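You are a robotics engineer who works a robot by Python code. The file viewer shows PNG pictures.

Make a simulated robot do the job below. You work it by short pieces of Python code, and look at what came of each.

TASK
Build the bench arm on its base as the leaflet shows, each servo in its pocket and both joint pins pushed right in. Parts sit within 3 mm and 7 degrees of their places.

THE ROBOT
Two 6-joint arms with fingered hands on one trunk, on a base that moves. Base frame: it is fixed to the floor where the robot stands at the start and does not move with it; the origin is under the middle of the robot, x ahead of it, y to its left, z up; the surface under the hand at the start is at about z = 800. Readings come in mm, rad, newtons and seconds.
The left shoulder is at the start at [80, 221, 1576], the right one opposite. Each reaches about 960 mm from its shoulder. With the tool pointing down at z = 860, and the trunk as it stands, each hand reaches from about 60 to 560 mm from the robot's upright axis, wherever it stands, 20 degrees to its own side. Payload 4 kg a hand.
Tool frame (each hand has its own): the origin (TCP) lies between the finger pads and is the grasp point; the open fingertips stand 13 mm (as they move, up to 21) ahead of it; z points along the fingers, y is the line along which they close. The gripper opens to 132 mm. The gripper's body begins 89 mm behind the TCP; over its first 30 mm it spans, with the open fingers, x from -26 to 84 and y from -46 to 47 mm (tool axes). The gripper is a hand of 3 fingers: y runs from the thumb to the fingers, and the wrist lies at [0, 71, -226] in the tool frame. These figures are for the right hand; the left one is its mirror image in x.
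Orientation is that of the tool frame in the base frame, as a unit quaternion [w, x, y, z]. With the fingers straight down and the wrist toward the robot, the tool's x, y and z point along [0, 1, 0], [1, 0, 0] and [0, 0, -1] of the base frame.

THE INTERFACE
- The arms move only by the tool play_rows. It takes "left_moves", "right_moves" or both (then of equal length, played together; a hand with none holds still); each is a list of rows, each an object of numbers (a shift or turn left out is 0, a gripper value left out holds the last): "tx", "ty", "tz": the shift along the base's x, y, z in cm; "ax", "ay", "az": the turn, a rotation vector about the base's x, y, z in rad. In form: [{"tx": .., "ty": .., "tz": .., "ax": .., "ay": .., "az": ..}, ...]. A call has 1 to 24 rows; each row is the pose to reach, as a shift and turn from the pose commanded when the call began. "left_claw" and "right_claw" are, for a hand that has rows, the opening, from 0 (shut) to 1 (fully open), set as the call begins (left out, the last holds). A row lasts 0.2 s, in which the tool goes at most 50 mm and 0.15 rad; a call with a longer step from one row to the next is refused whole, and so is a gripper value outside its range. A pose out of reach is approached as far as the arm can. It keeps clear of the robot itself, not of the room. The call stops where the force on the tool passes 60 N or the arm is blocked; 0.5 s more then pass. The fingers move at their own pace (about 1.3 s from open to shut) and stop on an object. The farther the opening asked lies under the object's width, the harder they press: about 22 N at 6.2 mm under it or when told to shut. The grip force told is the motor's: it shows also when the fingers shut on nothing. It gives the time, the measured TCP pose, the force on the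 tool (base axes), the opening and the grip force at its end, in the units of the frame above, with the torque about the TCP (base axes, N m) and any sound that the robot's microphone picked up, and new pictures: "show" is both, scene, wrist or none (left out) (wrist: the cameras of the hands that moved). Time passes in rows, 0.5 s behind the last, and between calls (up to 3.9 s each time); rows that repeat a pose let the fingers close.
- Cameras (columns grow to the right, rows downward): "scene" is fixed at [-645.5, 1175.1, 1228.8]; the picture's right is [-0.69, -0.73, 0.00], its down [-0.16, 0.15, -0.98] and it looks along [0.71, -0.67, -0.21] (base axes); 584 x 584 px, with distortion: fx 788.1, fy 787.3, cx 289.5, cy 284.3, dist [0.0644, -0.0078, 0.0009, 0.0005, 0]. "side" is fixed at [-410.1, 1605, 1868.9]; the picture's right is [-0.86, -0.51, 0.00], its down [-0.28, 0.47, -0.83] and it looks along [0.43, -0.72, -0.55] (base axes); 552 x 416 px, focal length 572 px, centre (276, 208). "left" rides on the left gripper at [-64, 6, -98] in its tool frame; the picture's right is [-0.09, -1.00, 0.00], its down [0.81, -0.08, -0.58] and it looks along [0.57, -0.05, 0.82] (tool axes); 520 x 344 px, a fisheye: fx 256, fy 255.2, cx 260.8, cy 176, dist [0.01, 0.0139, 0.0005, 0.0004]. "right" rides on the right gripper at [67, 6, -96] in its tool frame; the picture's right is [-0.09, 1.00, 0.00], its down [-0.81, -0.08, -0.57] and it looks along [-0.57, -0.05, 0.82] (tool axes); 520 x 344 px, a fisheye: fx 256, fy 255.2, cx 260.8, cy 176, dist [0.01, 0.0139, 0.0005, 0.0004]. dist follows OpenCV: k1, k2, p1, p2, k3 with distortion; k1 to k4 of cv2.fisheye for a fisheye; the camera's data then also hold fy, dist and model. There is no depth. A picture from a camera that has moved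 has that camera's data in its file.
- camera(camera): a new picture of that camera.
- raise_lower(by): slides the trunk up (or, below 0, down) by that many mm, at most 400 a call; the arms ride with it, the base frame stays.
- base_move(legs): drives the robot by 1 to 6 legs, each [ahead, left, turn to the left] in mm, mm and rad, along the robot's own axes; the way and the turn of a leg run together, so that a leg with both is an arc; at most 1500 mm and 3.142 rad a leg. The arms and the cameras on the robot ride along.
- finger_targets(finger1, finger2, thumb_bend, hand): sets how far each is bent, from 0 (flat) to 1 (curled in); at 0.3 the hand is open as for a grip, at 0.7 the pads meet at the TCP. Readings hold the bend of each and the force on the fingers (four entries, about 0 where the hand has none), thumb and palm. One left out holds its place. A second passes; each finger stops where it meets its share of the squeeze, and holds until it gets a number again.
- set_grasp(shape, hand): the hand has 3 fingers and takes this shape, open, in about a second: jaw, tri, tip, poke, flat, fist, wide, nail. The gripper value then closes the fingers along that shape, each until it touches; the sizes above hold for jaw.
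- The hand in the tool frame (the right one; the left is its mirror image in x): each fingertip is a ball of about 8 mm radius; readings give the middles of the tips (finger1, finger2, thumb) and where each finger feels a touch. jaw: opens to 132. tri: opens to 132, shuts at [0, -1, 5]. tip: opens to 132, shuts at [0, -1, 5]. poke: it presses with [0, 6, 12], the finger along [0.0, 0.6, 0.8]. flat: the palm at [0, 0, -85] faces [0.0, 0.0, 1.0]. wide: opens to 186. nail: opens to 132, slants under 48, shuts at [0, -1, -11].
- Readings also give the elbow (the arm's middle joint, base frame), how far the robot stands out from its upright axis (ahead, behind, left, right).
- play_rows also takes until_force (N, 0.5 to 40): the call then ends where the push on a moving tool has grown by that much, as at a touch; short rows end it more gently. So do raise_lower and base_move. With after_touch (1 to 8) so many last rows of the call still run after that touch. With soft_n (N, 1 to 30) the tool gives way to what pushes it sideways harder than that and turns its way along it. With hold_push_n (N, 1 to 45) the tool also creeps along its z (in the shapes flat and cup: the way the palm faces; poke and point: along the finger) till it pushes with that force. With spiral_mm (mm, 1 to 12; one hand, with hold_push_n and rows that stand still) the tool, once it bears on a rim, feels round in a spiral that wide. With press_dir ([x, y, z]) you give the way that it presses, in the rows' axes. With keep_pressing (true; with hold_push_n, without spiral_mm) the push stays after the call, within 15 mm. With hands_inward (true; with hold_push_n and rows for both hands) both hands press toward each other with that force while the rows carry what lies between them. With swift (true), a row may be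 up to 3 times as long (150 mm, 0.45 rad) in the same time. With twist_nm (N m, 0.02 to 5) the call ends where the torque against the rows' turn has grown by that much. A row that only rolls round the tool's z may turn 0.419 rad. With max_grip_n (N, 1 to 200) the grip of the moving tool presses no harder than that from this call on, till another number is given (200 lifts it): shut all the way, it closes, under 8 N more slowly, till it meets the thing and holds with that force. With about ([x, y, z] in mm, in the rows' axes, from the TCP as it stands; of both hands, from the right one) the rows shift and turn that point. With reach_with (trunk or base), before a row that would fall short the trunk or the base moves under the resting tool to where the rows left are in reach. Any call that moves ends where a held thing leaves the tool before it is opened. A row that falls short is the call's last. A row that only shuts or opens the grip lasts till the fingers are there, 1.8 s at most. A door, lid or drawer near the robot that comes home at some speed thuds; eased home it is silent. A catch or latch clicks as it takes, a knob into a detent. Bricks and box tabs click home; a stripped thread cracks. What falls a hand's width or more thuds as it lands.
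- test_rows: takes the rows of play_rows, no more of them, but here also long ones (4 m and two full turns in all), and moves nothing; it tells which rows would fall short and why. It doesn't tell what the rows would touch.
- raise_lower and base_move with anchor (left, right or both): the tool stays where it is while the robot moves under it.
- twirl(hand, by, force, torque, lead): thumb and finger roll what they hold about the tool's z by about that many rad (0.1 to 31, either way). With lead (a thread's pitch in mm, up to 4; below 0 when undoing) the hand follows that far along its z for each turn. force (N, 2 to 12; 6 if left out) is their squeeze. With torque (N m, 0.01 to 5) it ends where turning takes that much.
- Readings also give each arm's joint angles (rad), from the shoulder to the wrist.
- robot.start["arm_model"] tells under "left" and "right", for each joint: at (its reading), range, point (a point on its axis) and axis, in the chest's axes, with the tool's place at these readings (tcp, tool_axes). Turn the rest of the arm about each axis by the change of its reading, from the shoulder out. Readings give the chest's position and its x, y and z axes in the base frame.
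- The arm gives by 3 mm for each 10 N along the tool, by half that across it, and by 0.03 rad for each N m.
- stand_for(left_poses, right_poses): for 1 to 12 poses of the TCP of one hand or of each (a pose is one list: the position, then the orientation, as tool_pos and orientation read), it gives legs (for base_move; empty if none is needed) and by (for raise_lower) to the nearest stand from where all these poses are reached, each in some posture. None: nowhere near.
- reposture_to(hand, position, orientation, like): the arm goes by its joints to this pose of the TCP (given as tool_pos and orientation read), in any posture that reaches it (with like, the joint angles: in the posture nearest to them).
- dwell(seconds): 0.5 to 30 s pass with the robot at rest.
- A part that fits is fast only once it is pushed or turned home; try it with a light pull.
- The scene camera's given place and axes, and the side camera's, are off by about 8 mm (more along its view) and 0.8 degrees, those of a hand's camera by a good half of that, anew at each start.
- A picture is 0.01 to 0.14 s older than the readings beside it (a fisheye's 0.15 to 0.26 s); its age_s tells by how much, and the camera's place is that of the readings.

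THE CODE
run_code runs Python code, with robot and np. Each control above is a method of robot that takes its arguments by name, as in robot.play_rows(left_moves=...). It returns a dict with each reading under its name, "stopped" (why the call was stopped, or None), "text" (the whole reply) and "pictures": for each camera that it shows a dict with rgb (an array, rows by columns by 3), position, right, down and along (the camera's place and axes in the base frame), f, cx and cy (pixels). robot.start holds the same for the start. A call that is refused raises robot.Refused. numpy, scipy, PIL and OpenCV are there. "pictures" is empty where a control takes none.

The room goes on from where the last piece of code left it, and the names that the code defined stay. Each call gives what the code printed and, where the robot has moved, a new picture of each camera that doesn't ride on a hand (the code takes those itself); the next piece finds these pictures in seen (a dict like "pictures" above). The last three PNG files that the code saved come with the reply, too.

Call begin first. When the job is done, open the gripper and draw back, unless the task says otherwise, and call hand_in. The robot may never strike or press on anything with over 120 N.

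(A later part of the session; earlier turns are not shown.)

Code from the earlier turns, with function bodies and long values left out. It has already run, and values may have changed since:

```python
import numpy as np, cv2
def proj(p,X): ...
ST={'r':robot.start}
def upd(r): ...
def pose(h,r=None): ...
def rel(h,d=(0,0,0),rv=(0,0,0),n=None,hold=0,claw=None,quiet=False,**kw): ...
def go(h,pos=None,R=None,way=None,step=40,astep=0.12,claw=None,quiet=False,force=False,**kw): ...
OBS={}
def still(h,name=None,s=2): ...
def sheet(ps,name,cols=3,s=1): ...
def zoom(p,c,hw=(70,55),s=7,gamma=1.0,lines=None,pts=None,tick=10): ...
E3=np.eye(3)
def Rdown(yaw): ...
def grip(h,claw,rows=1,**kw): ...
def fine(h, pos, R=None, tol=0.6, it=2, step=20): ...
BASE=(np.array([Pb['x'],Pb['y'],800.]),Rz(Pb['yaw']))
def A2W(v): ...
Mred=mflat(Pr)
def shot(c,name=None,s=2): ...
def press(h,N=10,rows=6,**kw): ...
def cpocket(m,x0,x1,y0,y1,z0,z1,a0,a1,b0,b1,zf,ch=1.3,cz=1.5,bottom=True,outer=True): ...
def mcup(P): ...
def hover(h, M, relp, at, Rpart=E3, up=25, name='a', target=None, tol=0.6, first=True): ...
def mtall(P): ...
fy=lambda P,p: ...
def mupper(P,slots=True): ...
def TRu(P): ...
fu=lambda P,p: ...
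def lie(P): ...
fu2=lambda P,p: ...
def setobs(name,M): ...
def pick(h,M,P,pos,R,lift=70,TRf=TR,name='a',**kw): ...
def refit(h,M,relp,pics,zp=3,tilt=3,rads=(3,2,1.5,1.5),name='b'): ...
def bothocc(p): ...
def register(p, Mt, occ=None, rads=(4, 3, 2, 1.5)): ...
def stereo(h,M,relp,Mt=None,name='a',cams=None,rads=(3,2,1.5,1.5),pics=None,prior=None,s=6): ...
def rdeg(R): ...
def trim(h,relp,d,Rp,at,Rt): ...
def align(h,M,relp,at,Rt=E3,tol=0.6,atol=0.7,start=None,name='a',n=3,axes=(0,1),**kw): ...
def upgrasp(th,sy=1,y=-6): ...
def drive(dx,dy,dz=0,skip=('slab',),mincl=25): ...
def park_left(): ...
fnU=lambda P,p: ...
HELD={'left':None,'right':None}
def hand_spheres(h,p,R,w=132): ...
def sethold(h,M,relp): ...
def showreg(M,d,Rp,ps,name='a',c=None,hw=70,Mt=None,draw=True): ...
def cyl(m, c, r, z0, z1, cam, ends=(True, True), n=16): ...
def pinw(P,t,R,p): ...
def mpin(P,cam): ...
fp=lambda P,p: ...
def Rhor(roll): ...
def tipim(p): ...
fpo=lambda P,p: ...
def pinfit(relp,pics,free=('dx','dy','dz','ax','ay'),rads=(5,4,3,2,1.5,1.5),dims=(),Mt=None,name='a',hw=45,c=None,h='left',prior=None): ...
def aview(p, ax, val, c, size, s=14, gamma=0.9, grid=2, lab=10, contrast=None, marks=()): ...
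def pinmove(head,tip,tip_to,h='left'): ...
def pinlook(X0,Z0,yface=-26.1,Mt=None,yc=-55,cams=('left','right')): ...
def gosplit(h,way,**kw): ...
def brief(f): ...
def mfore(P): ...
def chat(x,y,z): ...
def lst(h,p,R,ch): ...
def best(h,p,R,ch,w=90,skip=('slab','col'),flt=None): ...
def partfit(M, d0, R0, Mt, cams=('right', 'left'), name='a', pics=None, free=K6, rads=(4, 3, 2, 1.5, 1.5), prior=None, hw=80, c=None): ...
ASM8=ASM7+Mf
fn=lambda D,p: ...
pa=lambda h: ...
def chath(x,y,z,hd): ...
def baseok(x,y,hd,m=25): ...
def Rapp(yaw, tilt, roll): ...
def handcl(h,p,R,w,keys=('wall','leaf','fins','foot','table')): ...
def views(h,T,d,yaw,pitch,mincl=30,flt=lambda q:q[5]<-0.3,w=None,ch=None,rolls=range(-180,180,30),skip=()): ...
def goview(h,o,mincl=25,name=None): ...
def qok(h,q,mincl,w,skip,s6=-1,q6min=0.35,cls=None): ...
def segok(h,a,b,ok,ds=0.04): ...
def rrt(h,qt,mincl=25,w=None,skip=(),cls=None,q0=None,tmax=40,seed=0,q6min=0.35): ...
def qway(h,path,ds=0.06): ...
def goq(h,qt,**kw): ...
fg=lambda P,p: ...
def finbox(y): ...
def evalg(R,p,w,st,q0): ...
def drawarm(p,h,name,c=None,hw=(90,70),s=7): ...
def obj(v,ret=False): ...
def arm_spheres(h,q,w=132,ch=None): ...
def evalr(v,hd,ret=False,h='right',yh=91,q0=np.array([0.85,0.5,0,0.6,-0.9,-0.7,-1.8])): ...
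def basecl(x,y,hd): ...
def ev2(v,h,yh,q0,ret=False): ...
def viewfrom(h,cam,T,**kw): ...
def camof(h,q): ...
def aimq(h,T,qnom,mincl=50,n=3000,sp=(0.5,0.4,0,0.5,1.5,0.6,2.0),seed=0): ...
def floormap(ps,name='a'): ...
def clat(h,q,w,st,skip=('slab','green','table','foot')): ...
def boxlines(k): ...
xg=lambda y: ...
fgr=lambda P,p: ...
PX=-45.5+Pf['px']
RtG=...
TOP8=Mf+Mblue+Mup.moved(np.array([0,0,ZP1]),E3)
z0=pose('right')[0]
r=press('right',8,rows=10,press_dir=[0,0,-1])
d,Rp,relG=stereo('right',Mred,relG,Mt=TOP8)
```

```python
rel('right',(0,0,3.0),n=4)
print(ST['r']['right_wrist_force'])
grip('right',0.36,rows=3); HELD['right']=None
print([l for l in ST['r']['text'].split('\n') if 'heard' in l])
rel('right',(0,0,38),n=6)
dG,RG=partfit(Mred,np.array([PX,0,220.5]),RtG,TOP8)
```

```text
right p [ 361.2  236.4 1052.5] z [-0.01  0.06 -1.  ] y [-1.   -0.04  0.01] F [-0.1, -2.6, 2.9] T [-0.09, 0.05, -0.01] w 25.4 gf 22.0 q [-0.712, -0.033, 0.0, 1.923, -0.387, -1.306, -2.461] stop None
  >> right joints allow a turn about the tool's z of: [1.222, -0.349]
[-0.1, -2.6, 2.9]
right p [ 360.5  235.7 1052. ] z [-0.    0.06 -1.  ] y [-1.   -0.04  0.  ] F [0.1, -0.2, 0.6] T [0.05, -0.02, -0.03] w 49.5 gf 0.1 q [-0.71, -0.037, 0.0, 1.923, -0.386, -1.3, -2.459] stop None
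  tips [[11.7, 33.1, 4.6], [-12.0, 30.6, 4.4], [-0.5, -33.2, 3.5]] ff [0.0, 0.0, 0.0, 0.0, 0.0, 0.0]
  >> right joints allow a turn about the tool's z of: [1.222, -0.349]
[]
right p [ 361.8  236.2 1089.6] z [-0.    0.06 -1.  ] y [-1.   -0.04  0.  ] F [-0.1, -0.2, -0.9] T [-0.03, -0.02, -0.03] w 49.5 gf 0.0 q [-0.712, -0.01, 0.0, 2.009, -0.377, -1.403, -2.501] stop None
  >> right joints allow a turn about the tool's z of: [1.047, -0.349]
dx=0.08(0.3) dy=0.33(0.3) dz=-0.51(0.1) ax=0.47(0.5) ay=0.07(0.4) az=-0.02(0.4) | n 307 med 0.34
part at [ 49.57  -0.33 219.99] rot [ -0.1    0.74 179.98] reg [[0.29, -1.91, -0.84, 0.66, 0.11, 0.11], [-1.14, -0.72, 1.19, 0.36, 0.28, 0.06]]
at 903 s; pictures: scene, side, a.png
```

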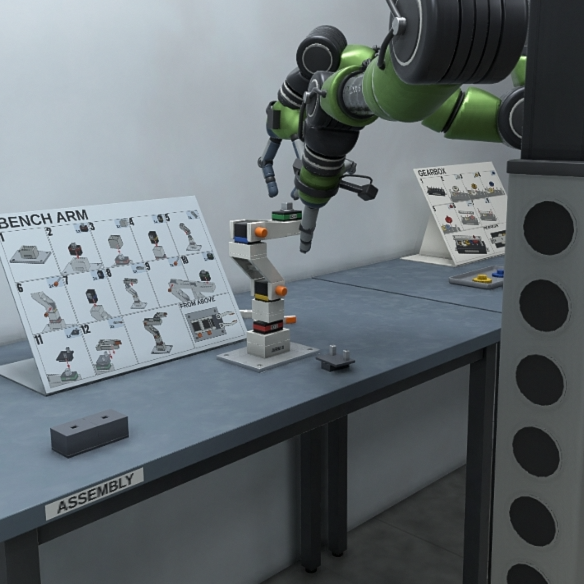

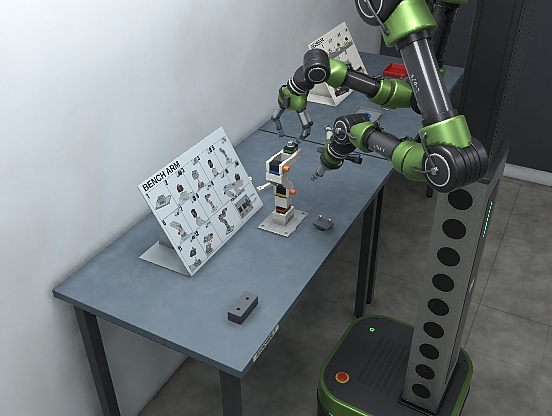

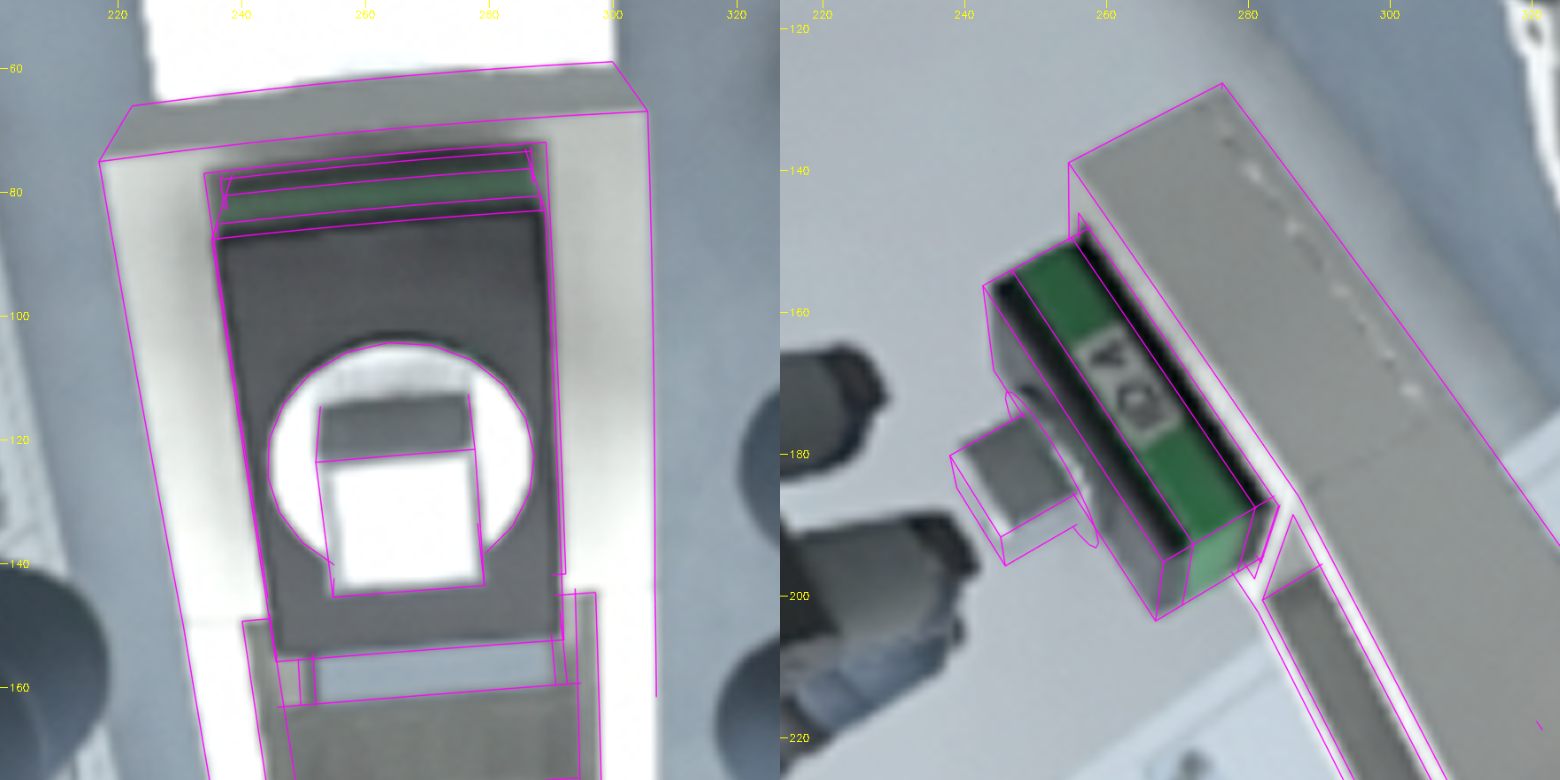

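```python
heard=lambda: [l for l in ST['r']['text'].split('\n') if 'heard' in l]
tpos=A2W((PX,0,270+13+14)); Rv=Rdown(182.5)
go('right',tpos+[0,0,8],Rv,step=8)
grip('right',0.0,rows=3)
fine('right',tpos,Rv,it=1,step=8)
r=rel('right',(0,0,-22),n=22,until_force=4); print(heard(),pa('right'))
r=press('right',8,rows=8,press_dir=[0,0,-1]); print(heard(),pa('right'))
```

```text
right p [ 362.2  234.8 1104.7] z [-0.01  0.01 -1.  ] y [-1.   -0.05  0.01] F [0.2, 0.8, -0.1] T [0.0, -0.01, 0.01] w 49.5 gf 0.0 q [-0.73, 0.023, 0.0, 2.018, -0.41, -1.471, -2.538] stop None
  >> right joints allow a turn about the tool's z of: [0.873, -0.349]
right p [ 362.2  234.6 1104.6] z [-0.01  0.01 -1.  ] y [-1.   -0.05  0.01] F [-0.3, 0.1, 0.5] T [0.0, 0.01, 0.0] w 0.0 gf 21.7 q [-0.73, 0.023, 0.0, 2.018, -0.41, -1.47, -2.538] stop None
  tips [[11.5, 3.8, 3.1], [-12.1, 2.9, 4.6], [-0.1, -0.7, 1.2]] ff [0.0, 0.1, 0.0, 0.0, 0.1, 0.0]
  >> right joints allow a turn about the tool's z of: [0.873, -0.349]
fine right [ 363.05  236.02 1097.23] err [-0.46 -0.53 -0.23] [ 0.17 -0.14 -0.11] F [0.4, 0.3, -0.4]
right p [ 361.9  235.  1080.5] z [-0. -0. -1.] y [-1.   -0.04  0.  ] F [0.5, -0.8, 2.2] T [-0.01, 0.0, 0.03] w 0.0 gf 18.5 q [-0.738, 0.009, 0.0, 1.963, -0.428, -1.415, -2.508] stop stopped in row 19 (right hand): the force on the tool changed by as much as was asked; the commanded pose now lies on the row's line, as far along as the tool got
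  >> right joints allow a turn about the tool's z of: [1.047, -0.349]
  >> stopped in row 19 (right hand): the force on the tool changed by as much as was asked; the commanded pose now lies on the row's line, as far along as the tool got
[] [ 50.11  -0.71 280.5 ]
right p [ 362.7  234.5 1079.5] z [ 0. -0. -1.] y [-1.   -0.04  0.  ] F [0.2, -1.7, 7.6] T [-0.01, 0.01, 0.01] w 0.0 gf 21.4 q [-0.735, 0.007, 0.0, 1.96, -0.428, -1.41, -2.508] stop None
  mean [0.31, -1.72, 6.09]
  >> right joints allow a turn about the tool's z of: [1.047, -0.349]
[] [ 50.64   0.06 279.5 ]
at 917 s; pictures: scene, side
```

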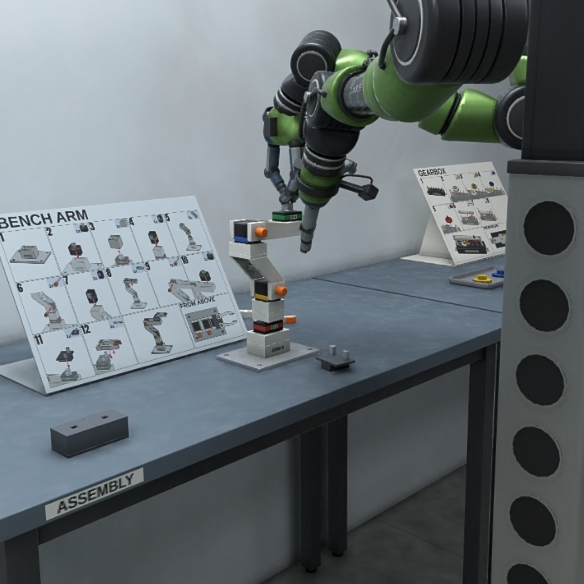

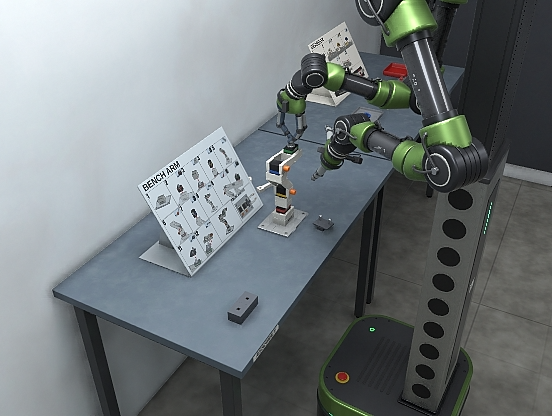

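```python
_upd0=upd; SOUNDS=[]
def upd(r):
    for l in r.get('text','').split('\n'):
        if 'heard' in l.lower() or 'sound' in l.lower(): SOUNDS.append((r.get('time'),l)); print('   SOUND',r.get('time'),l)
    return _upd0(r)
r=press('right',12,rows=8,press_dir=[0,0,-1]); print(pa('right'))
dG,RG=partfit(Mred,np.array([PX,0,220.0]),RtG,TOP8)
```

```text
right p [ 362.9  234.1 1079. ] z [ 0. -0. -1.] y [-1.   -0.04 -0.  ] F [0.0, -2.0, 11.3] T [-0.03, 0.0, 0.01] w 0.0 gf 22.5 q [-0.735, 0.007, 0.0, 1.958, -0.428, -1.407, -2.506] stop None
  mean [0.33, -2.75, 11.2]
  >> right joints allow a turn about the tool's z of: [1.047, -0.349]
[ 51.05   0.24 279.  ]
dx=1.02(0.3) dy=0.89(0.4) dz=-0.42(0.1) ax=1.97(0.6) ay=-1.75(0.5) az=-0.19(0.6) | n 196 med 0.35
part at [ 48.63  -0.89 219.58] rot [  2.74   3.1  179.76] reg [[-0.49, -0.06, -0.32, 0.01, 0.04, -0.15], [-0.93, -0.79, 0.61, 0.8, 0.23, -0.15]]
at 919 s; pictures: scene, side, a.png
```

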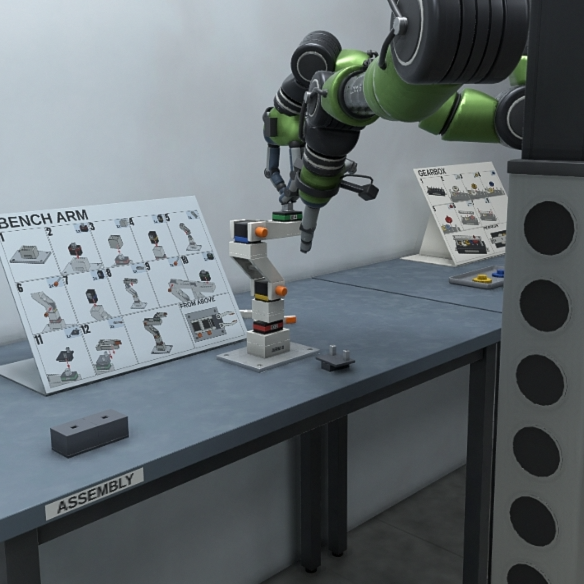

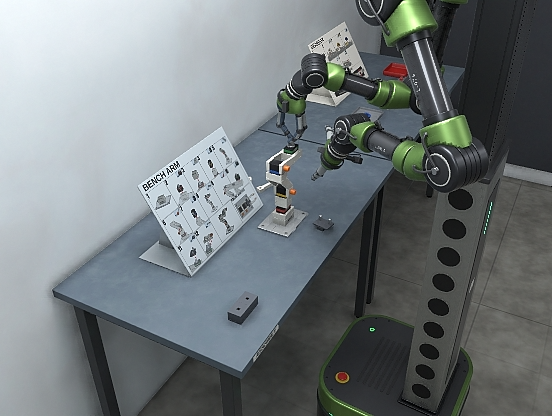

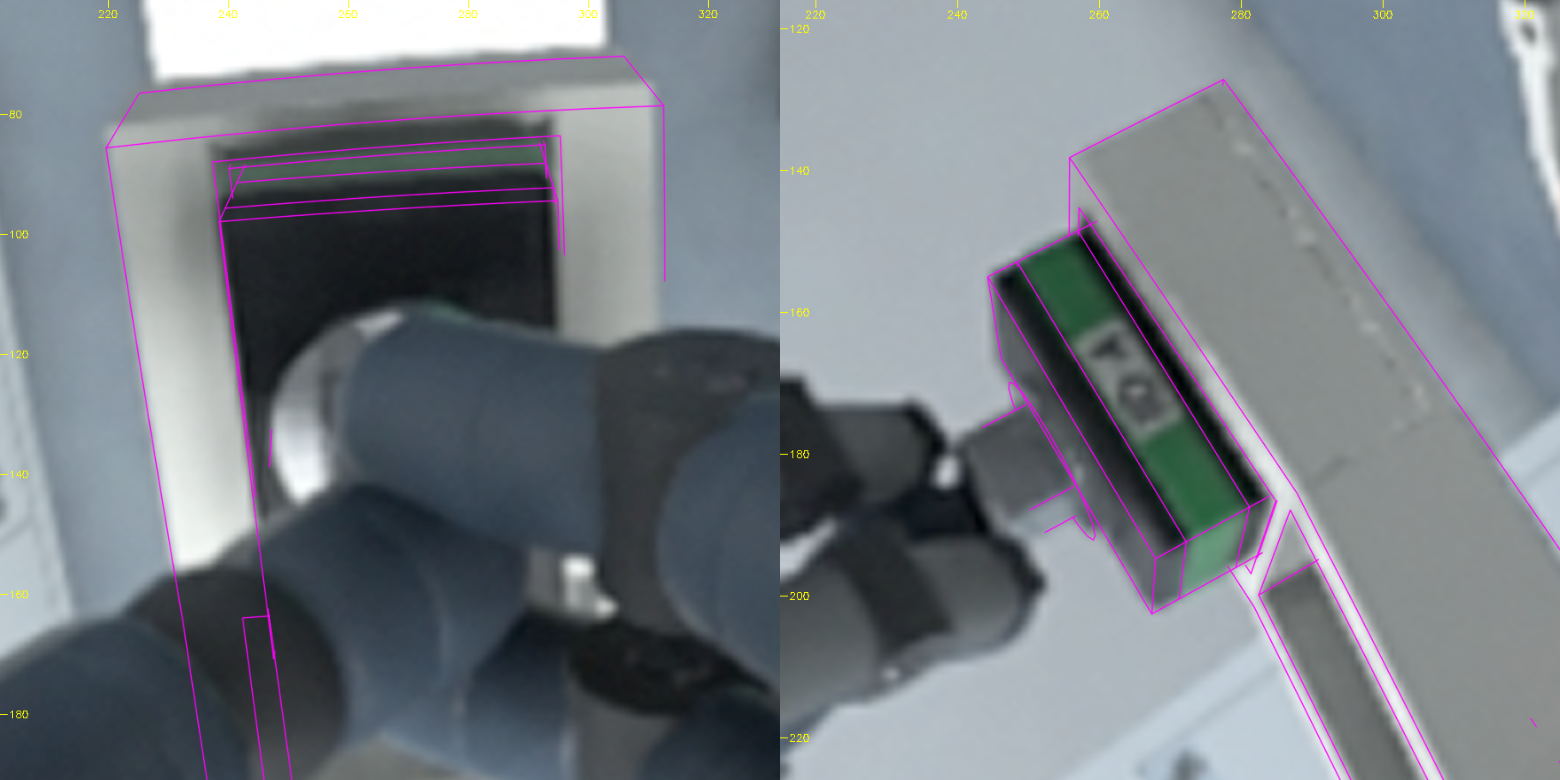

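```python
rel('right',(0,0,12),n=6)
grip('right',0.36,rows=3)
fine('right',A2W((PX,-0.5,255.0)),Rv,it=1,step=8)
grip('right',0.0,rows=4)
dG0,RG0=partfit(Mred,np.array([PX,0,220.0]),RtG,TOP8,name='b')
z0=pa('right')
r=rel('right',(0,0,7),n=14,until_force=3)
upd(robot.dwell(seconds=0.6)); print(pa('right')-z0,ST['r']['right_mean force'])
dG,RG=partfit(Mred,np.array([PX,0,221.0]),RtG,TOP8)
```

```text
right p [ 361.8  234.5 1086.3] z [-0. -0. -1.] y [-1.   -0.05  0.  ] F [0.1, -0.6, 0.5] T [0.0, -0.01, 0.02] w 0.0 gf 22.0 q [-0.737, 0.012, 0.0, 1.974, -0.426, -1.429, -2.515] stop None
  >> right joints allow a turn about the tool's z of: [1.047, -0.349]
right p [ 361.8  234.5 1086.1] z [-0. -0. -1.] y [-1.   -0.04  0.  ] F [-0.1, 0.5, 0.7] T [0.0, 0.0, 0.0] w 47.4 gf 0.1 q [-0.737, 0.012, 0.0, 1.974, -0.426, -1.429, -2.515] stop None
  tips [[12.4, 32.4, 5.0], [-12.2, 30.7, 5.2], [0.0, -32.2, 3.5]] ff [0.0, 0.1, 0.0, 0.0, 0.0, 0.0]
  >> right joints allow a turn about the tool's z of: [1.047, -0.349]
fine right [ 362.71  234.74 1054.7 ] err [-0.61  0.73  0.3 ] [-0.14 -0.01 -0.1 ] F [-0.7, 0.4, 0.3]
right p [ 362.   235.1 1054.1] z [-0.  0. -1.] y [-1.   -0.04 -0.  ] F [0.2, -0.8, -0.8] T [0.01, 0.01, -0.02] w 26.9 gf 21.7 q [-0.735, -0.014, 0.0, 1.909, -0.433, -1.34, -2.475] stop None
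  tips [[11.2, 21.2, 4.6], [-11.7, 20.9, 4.7], [0.2, -19.8, 2.6]] ff [10.3, 9.8, 0.0, 0.0, 20.4, 0.0]
  >> right joints allow a turn about the tool's z of: [1.047, -0.349]
dx=0.35(0.4) dy=0.43(0.4) dz=-0.26(0.2) ax=-0.25(0.6) ay=-1.31(0.5) az=-0.01(0.4) | n 142 med 0.27
part at [ 49.3   -0.43 219.74] rot [  2.06  -0.39 179.98] reg [[-0.18, -0.6, -0.87, 0.41, 0.04, 0.01], [-0.64, -0.23, 1.26, 0.13, 0.33, 0.16]]
right p [ 362.   234.5 1062. ] z [-0.  0. -1.] y [-1.   -0.04 -0.  ] F [0.0, 1.0, -0.1] T [-0.02, 0.03, 0.01] w 26.7 gf 21.7 q [-0.737, -0.01, 0.0, 1.925, -0.431, -1.358, -2.482] stop None
  >> right joints allow a turn about the tool's z of: [1.047, -0.349]
[ 0.6  -0.03  8.1 ] [-0.08, 0.22, -0.61]
dx=1.19(0.4) dy=-1.21(0.5) dz=-3.07(0.2) ax=-1.46(0.7) ay=-0.11(0.6) az=-1.22(0.7) | n 114 med 0.23
part at [ 48.45   1.21 217.93] rot [  0.17  -2.28 178.77] reg [[-0.34, -0.25, 0.12, 0.21, 0.11, 0.03], [-0.66, 0.26, 1.44, -0.11, 0.37, 0.24]]
at 932 s; pictures: scene, side, b.png, a.png
```

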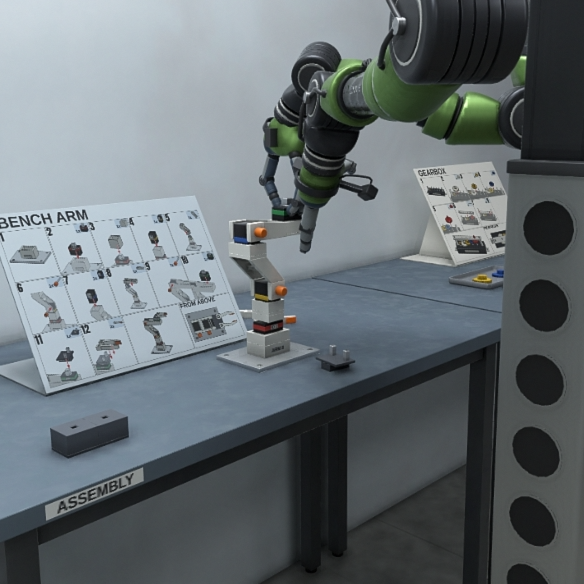

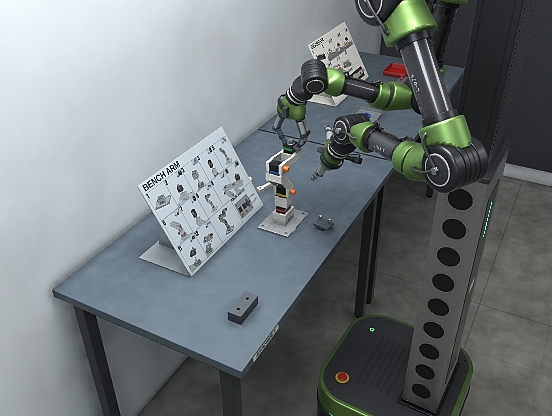

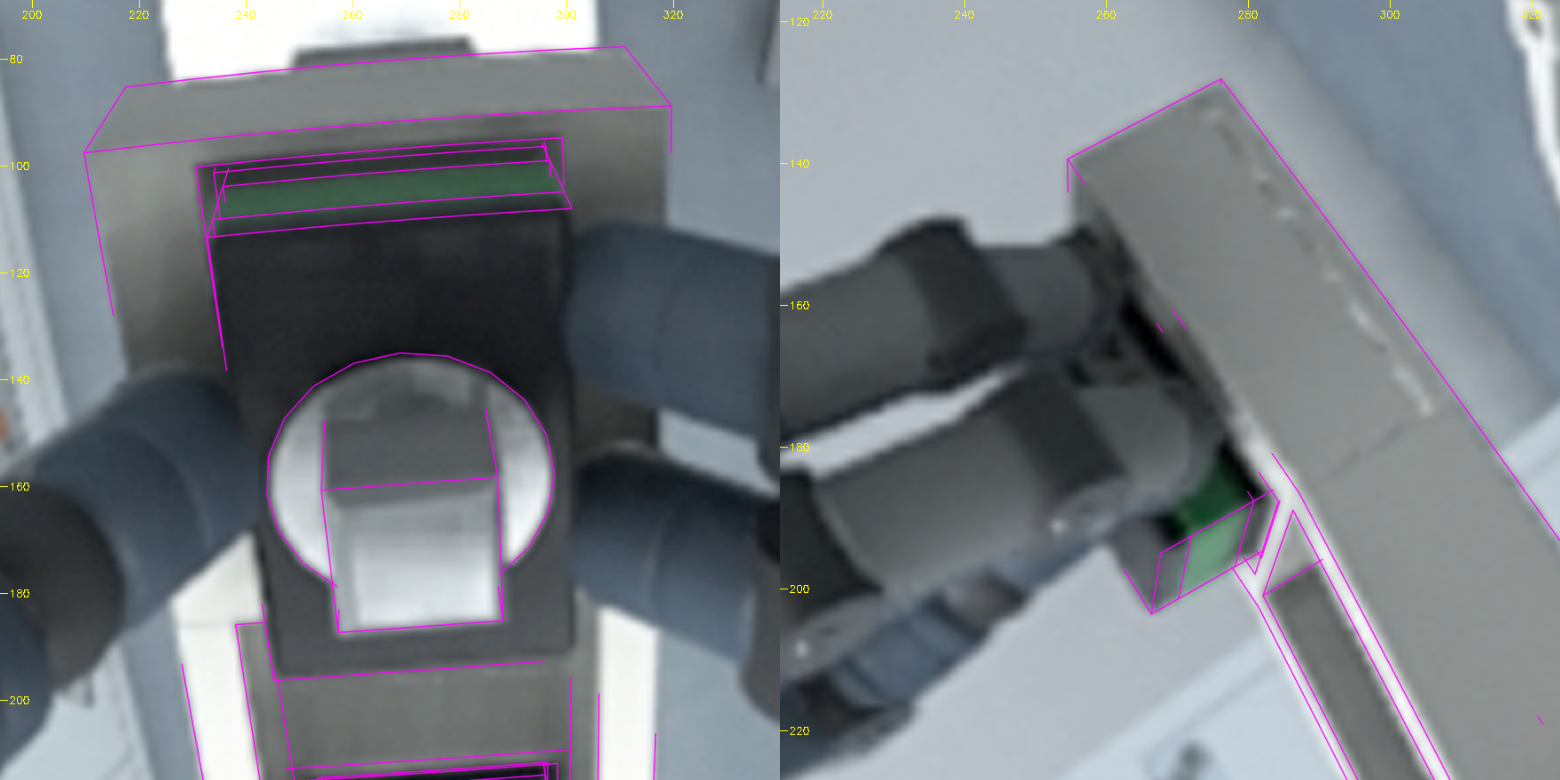

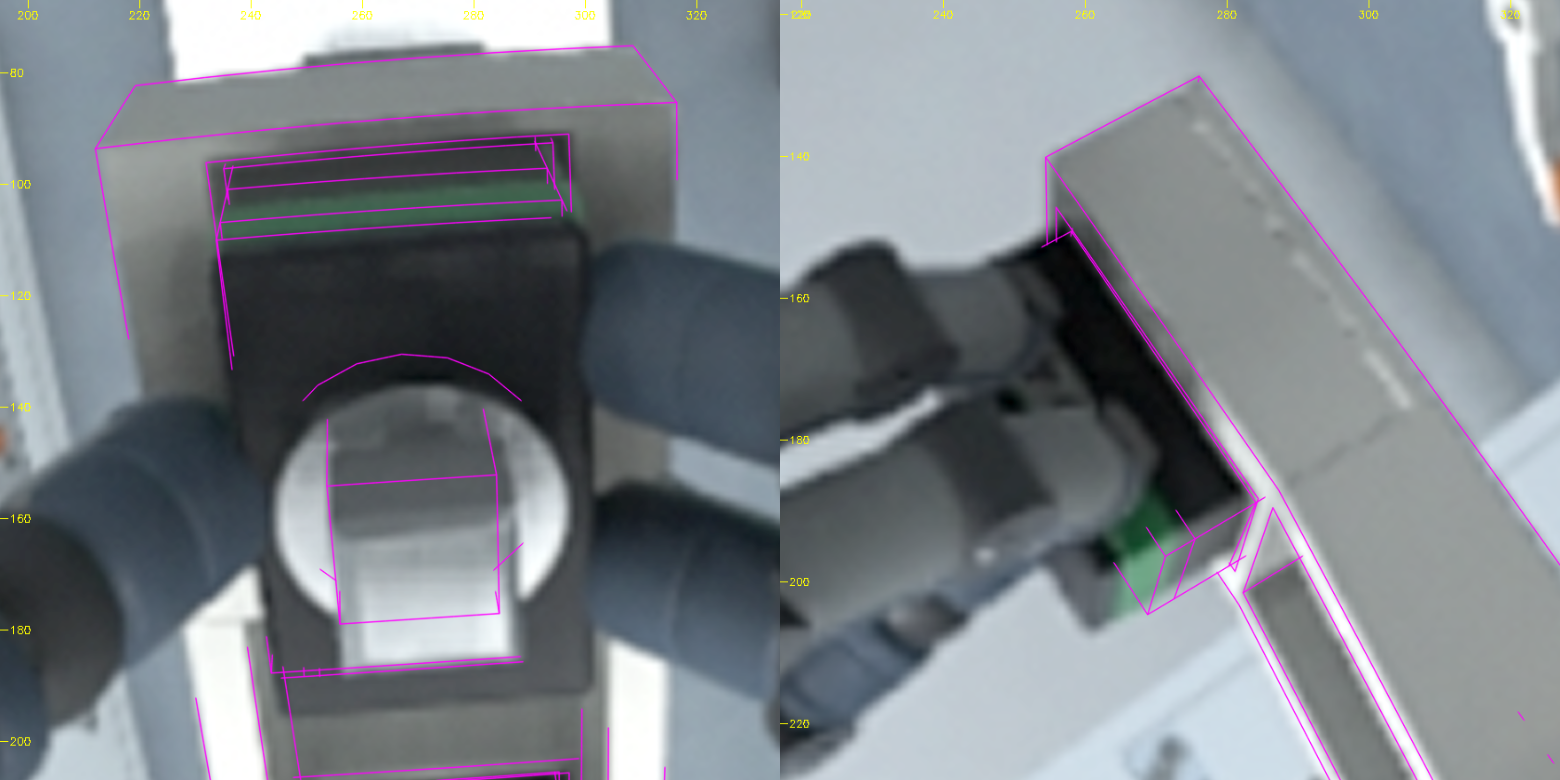

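```python
r=rel('right',(0,0,-11),n=22,until_force=5); print(pa('right'),ST['r']['right_finger forces'],ST['r'].get('right_touch'))
r=press('right',10,rows=10,press_dir=[0,0,-1]); print(pa('right'),ST['r']['right_finger forces'],ST['r'].get('right_touch'))
dG,RG=partfit(Mred,np.array([PX,0,219.8]),RtG,TOP8)
```

```text
right p [ 362.7  234.3 1053.7] z [-0.  0. -1.] y [-1.   -0.04 -0.  ] F [0.5, -1.0, 3.2] T [0.0, 0.05, 0.0] w 27.3 gf 21.8 q [-0.737, -0.012, 0.0, 1.902, -0.433, -1.337, -2.473] stop None
  >> right joints allow a turn about the tool's z of: [1.047, -0.349]
[ 50.84   0.05 253.7 ] [10.6, 11.9, 0.0, 0.0, 22.2, 0.0] [[11.1, 15.2, 5.5], [-10.5, 15.2, 4.0], [0.4, -14.9, 2.7]]
right p [ 361.9  234.6 1053.1] z [ 0.  0. -1.] y [-1.   -0.04 -0.  ] F [-0.3, -3.5, 8.7] T [-0.02, 0.06, 0.04] w 27.6 gf 22.9 q [-0.735, -0.014, 0.0, 1.901, -0.435, -1.332, -2.471] stop None
  mean [0.02, -2.64, 8.44]
  >> right joints allow a turn about the tool's z of: [1.047, -0.349]
[ 50.51  -0.73 253.1 ] [11.2, 12.0, 0.0, 0.0, 23.1, 0.1] [[11.8, 15.5, 5.0], [-12.3, 15.0, 3.7], [0.2, -15.1, 2.9]]
dx=1.11(0.4) dy=-1.02(0.4) dz=-1.45(0.3) ax=-1.32(0.6) ay=-1.71(0.5) az=0.15(0.5) | n 146 med 0.34
part at [ 48.53   1.02 218.35] rot [  -2.68    2.08 -179.82] reg [[-0.76, -1.55, -1.0, 0.75, 0.09, -0.05], [-0.47, -0.39, -0.05, 0.5, 0.25, -0.1]]
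at 940 s; pictures: scene, side, a.png
```

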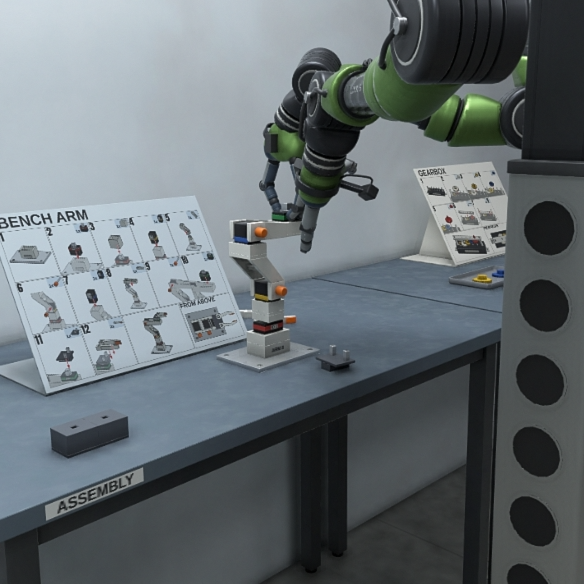

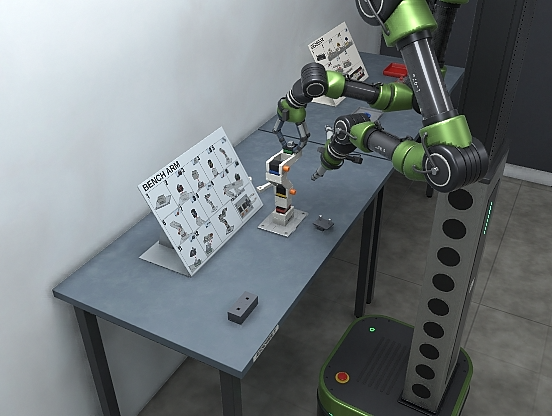

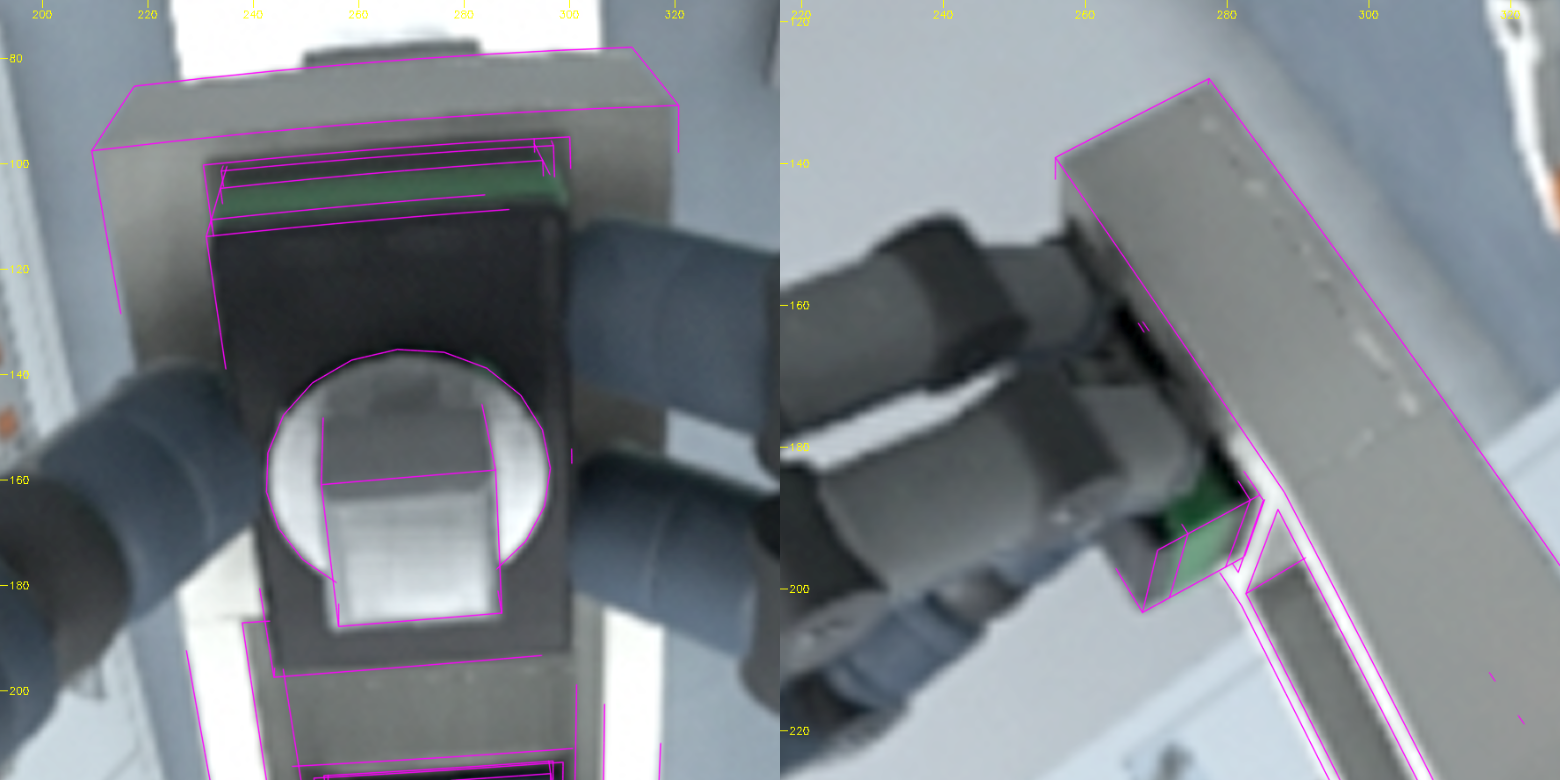

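```python
r=press('right',15,rows=10,press_dir=[0,0,-1]); print(pa('right'),ST['r']['right_finger forces'],ST['r'].get('right_touch'))
upd(robot.dwell(seconds=1.0)); print(ST['r']['right_mean force'])
pl=shot('left'); print(np.round(register(pl,TOP8)['reg'],2))
rel('right',(0,0,5),n=5); print(ST['r']['right_wrist_force'])
grip('right',0.36,rows=3)
rel('right',(0,0,40),n=6)
dG,RG=partfit(Mred,np.array([PX,0,219.8]),RtG,TOP8); print(SOUNDS)
```

```text
right p [ 362.3  235.  1051.7] z [ 0.  0. -1.] y [-1.   -0.05 -0.  ] F [0.6, -4.2, 14.9] T [-0.03, 0.02, 0.03] w 28.0 gf 21.8 q [-0.737, -0.016, 0.0, 1.899, -0.436, -1.326, -2.468] stop None
  mean [0.12, -3.89, 13.23]
  >> right joints allow a turn about the tool's z of: [1.222, -0.349]
[ 50.13  -0.32 251.7 ] [11.8, 12.1, 0.0, 0.1, 23.7, 0.0] [[11.7, 15.0, 3.6], [-10.7, 15.5, 3.7], [0.4, -15.4, 2.3]]
[-0.15, -4.5, 14.55]
[-0.81 -0.95 -0.13  0.73  0.21 -0.12]
right p [ 362.3  234.3 1053.5] z [ 0.  0. -1.] y [-1.   -0.05 -0.  ] F [-0.2, -0.5, 4.2] T [-0.03, -0.04, -0.01] w 28.1 gf 22.0 q [-0.737, -0.014, 0.0, 1.902, -0.435, -1.335, -2.471] stop None
  >> right joints allow a turn about the tool's z of: [1.047, -0.349]
[-0.2, -0.5, 4.2]
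right p [ 362.7  236.4 1052.7] z [ 0.  0. -1.] y [-1.   -0.05 -0.  ] F [0.9, 0.2, 0.7] T [0.01, 0.0, -0.02] w 46.8 gf 0.1 q [-0.737, -0.012, 0.0, 1.902, -0.433, -1.335, -2.471] stop None
  tips [[11.8, 30.5, 4.8], [-12.0, 31.4, 4.7], [-0.5, -31.8, 4.1]] ff [0.1, 0.1, 0.1, 0.0, 0.1, 0.0]
  >> right joints allow a turn about the tool's z of: [1.047, -0.349]
right p [ 362.   234.9 1090.6] z [-0.  0. -1.] y [-1.   -0.04  0.  ] F [0.3, 0.2, -0.2] T [0.01, 0.02, 0.02] w 46.8 gf 0.1 q [-0.737, 0.012, 0.0, 1.988, -0.428, -1.438, -2.512] stop None
  >> right joints allow a turn about the tool's z of: [1.047, -0.349]
dx=0.27(0.3) dy=0.40(0.3) dz=0.10(0.1) ax=0.65(0.5) ay=-0.65(0.4) az=-0.13(0.4) | n 306 med 0.35
part at [ 49.37  -0.4  219.9 ] rot [  1.02   1.02 179.86] reg [[-0.23, -1.8, -0.81, 0.47, 0.19, 0.12], [-0.74, -0.43, 1.47, 0.38, 0.34, 0.02]]
[]
at 949 s; pictures: scene, side, a.png
```

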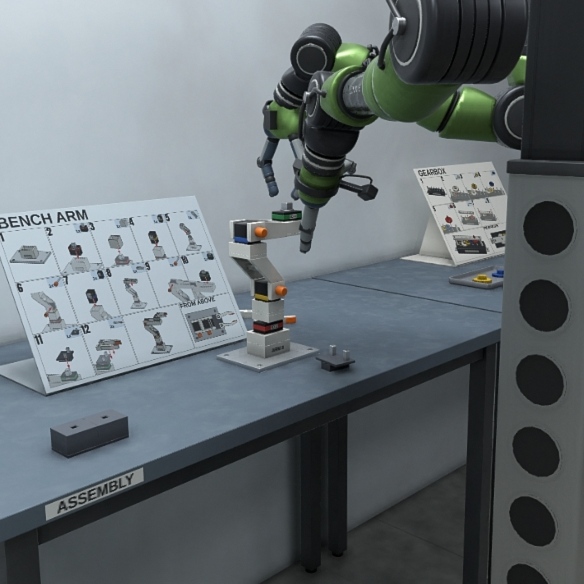

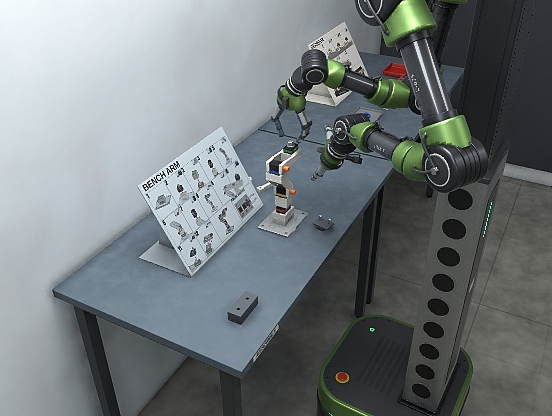

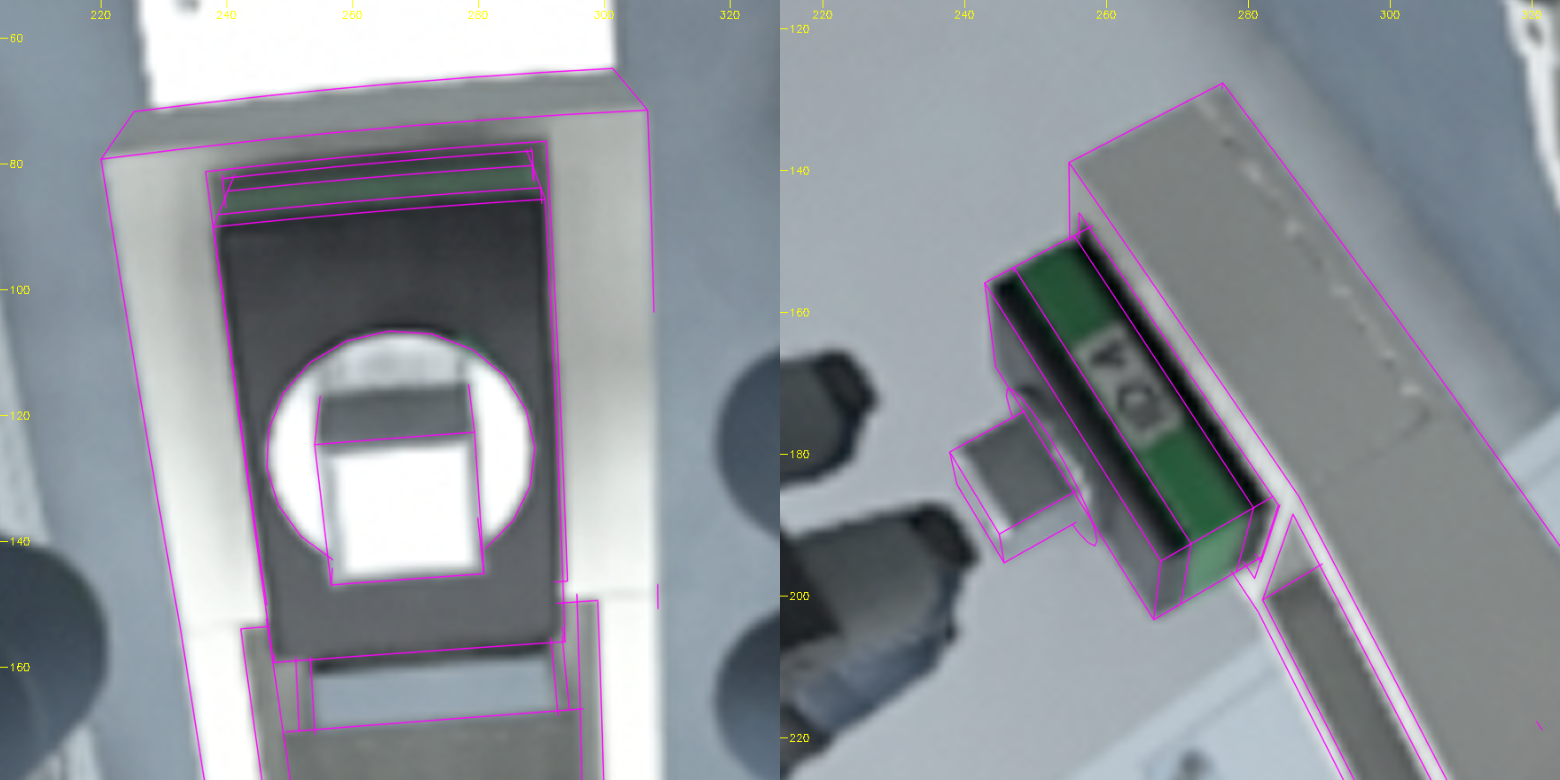

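```python
OBS['greenA']=(A2W((PX,0,245)),BASE[1],np.array([23,15,25.5]))
rel('right',(0,0,25),n=3)
grip('right',1.0)
T=A2W((-25,26,190))
for yaw,pitch,d in [(110,10,260),(120,15,260),(105,20,260),(130,25,250),(140,35,230)]:
    o=views('right',T,d,yaw,pitch,mincl=28)
    print(yaw,pitch,d,[(round(x[0],1),x[1],np.round(x[2][0]).tolist(),np.round(x[3],2).tolist(),x[4],round(x[5])) for x in o[:2]])
```

```text
right p [ 362.9  235.2 1116. ] z [ 0.  0. -1.] y [-1.   -0.04 -0.  ] F [0.1, 0.3, 0.6] T [0.01, 0.01, -0.02] w 46.8 gf 0.1 q [-0.738, 0.037, 0.0, 2.037, -0.426, -1.506, -2.541] stop None
  >> right joints allow a turn about the tool's z of: [0.873, -0.349]
right p [ 362.9  235.2 1116.1] z [ 0. -0. -1.] y [-1.   -0.04  0.  ] F [0.7, 0.0, 0.2] T [0.01, 0.01, 0.02] w 131.4 gf 0.1 q [-0.738, 0.037, 0.0, 2.037, -0.426, -1.506, -2.541] stop None
  tips [[11.7, 73.9, 5.2], [-12.6, 73.3, 6.4], [0.3, -74.8, 4.1]] ff [0.0, 0.0, 0.0, 0.0, 0.0, 0.0]
  >> right joints allow a turn about the tool's z of: [0.873, -0.349]
110 10 260 [(8.4, -30, [435.0, 180.0, 1005.0], [0.02, -0.0, 0.0, 1.39, 1.51, -1.07, 2.03], 'foreA', 60), (8.5, 0, [430.0, 178.0, 1005.0], [-0.05, 0.08, 0.0, 1.45, 1.0, -1.1, 2.77], 'foreA', 41)]
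120 15 260 [(8.2, -30, [456.0, 192.0, 1017.0], [-0.02, 0.12, 0.0, 1.32, 1.41, -1.19, 2.04], 'foreA', 54), (8.4, 0, [452.0, 189.0, 1017.0], [-0.1, 0.2, 0.0, 1.37, 0.94, -1.21, 2.7], 'foreA', 42)]
105 20 260 [(3.8, 90, [410.0, 182.0, 1042.0], [-0.15, 0.6, 0.0, 0.72, 0.37, -1.78, -2.26], 'greenA', 37), (8.0, -60, [427.0, 182.0, 1031.0], [0.02, -0.11, 0.0, 1.47, 1.78, -1.17, 1.4], 'foreA', 60)]
130 25 250 [(3.4, 60, [454.0, 213.0, 1044.0], [-0.32, 0.7, 0.0, 0.72, 0.26, -1.56, -2.82], 'greenA', 31), (7.9, -60, [469.0, 222.0, 1038.0], [-0.04, 0.25, 0.0, 1.1, 1.62, -1.52, 1.41], 'foreA', 69)]
140 35 230 [(7.6, -30, [460.0, 250.0, 1045.0], [-0.22, 0.23, 0.0, 1.41, 1.13, -1.32, 2.0], 'foreA', 35), (7.6, -60, [463.0, 255.0, 1047.0], [-0.14, 0.29, 0.0, 1.15, 1.48, -1.57, 1.39], 'foreA', 64)]
at 951 s; pictures: scene, side
```

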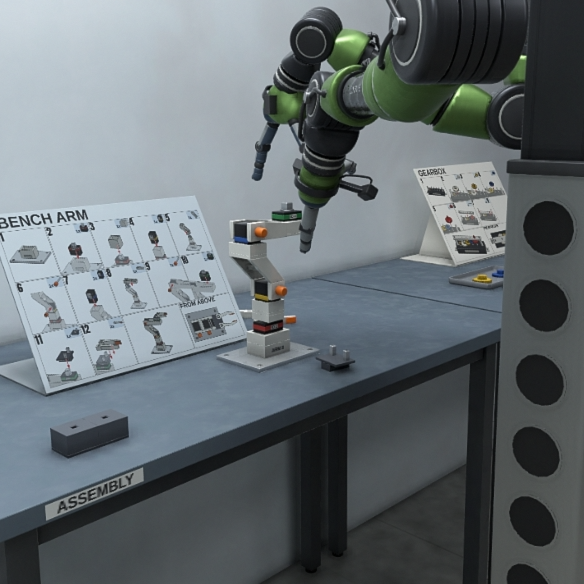

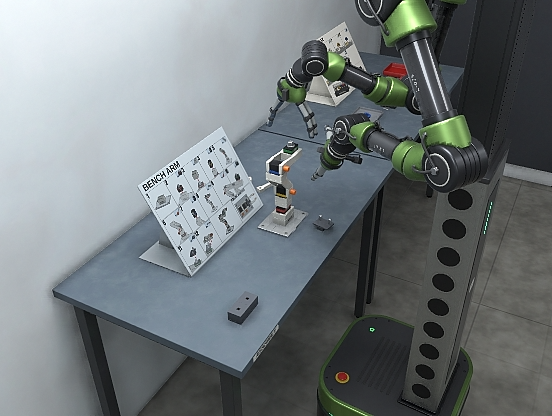

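```python
o=views('right',T,250,130,25,mincl=28)[0]
goq('right',o[3],mincl=25)
pb=still('right','b')
ASM10=ASM8+Mred.moved(np.array([PX,0,220.0]),E3)
pbr=register(pb,ASM10); print(pbr['reg'].round(2))
ims=[]
for c in [(-45.4,26.1,230.4),(0,26.1,123.8),(PX,14.7,246)]:
    uv=proj(pbr,np.array([A2W(c)]))[0]
    ims.append(zoom(pbr,uv,hw=(30,30),s=9,gamma=0.8,pts=None))
sheet(ims,'a',cols=3)
```

```text
start not ok {'other': 23}
path [[359.0, 234.0, 1118.0], [422.0, 136.0, 1193.0], [490.0, 256.0, 1088.0], [454.0, 213.0, 1044.0]]
right p [ 421.1  135.8 1193.9] z [ 0.23 -0.18 -0.96] y [-0.97 -0.12 -0.21] F [-0.1, 0.7, 0.5] T [0.02, 0.02, -0.01] w 131.5 gf 0.1 q [-0.583, 0.026, 0.0, 2.22, -0.524, -1.449, -2.892] stop None
  >> right joints allow a turn about the tool's z of: [1.222, 0.0]
right p [ 490.3  255.9 1087.3] z [-0.56  0.07 -0.83] y [-0.82 -0.22  0.53] F [0.2, 0.7, -0.5] T [0.0, 0.02, 0.02] w 131.5 gf 0.0 q [-0.422, 0.611, 0.0, 1.115, 0.134, -1.546, -2.852] stop None
  >> right joints allow a turn about the tool's z of: [1.396, -0.175]
right p [ 454.1  214.6 1043.7] z [-0.78  0.16 -0.61] y [-0.63 -0.13  0.77] F [-0.7, -0.3, -0.6] T [0.02, 0.01, -0.01] w 131.5 gf 0.1 q [-0.316, 0.661, 0.0, 0.801, 0.258, -1.585, -2.817] stop None
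  >> right joints allow a turn about the tool's z of: [0.698, -0.175]
[ 0.47 -0.97 -1.6   0.2   0.11  0.03]
at 960 s; pictures: scene, side, b.png, a.png
```

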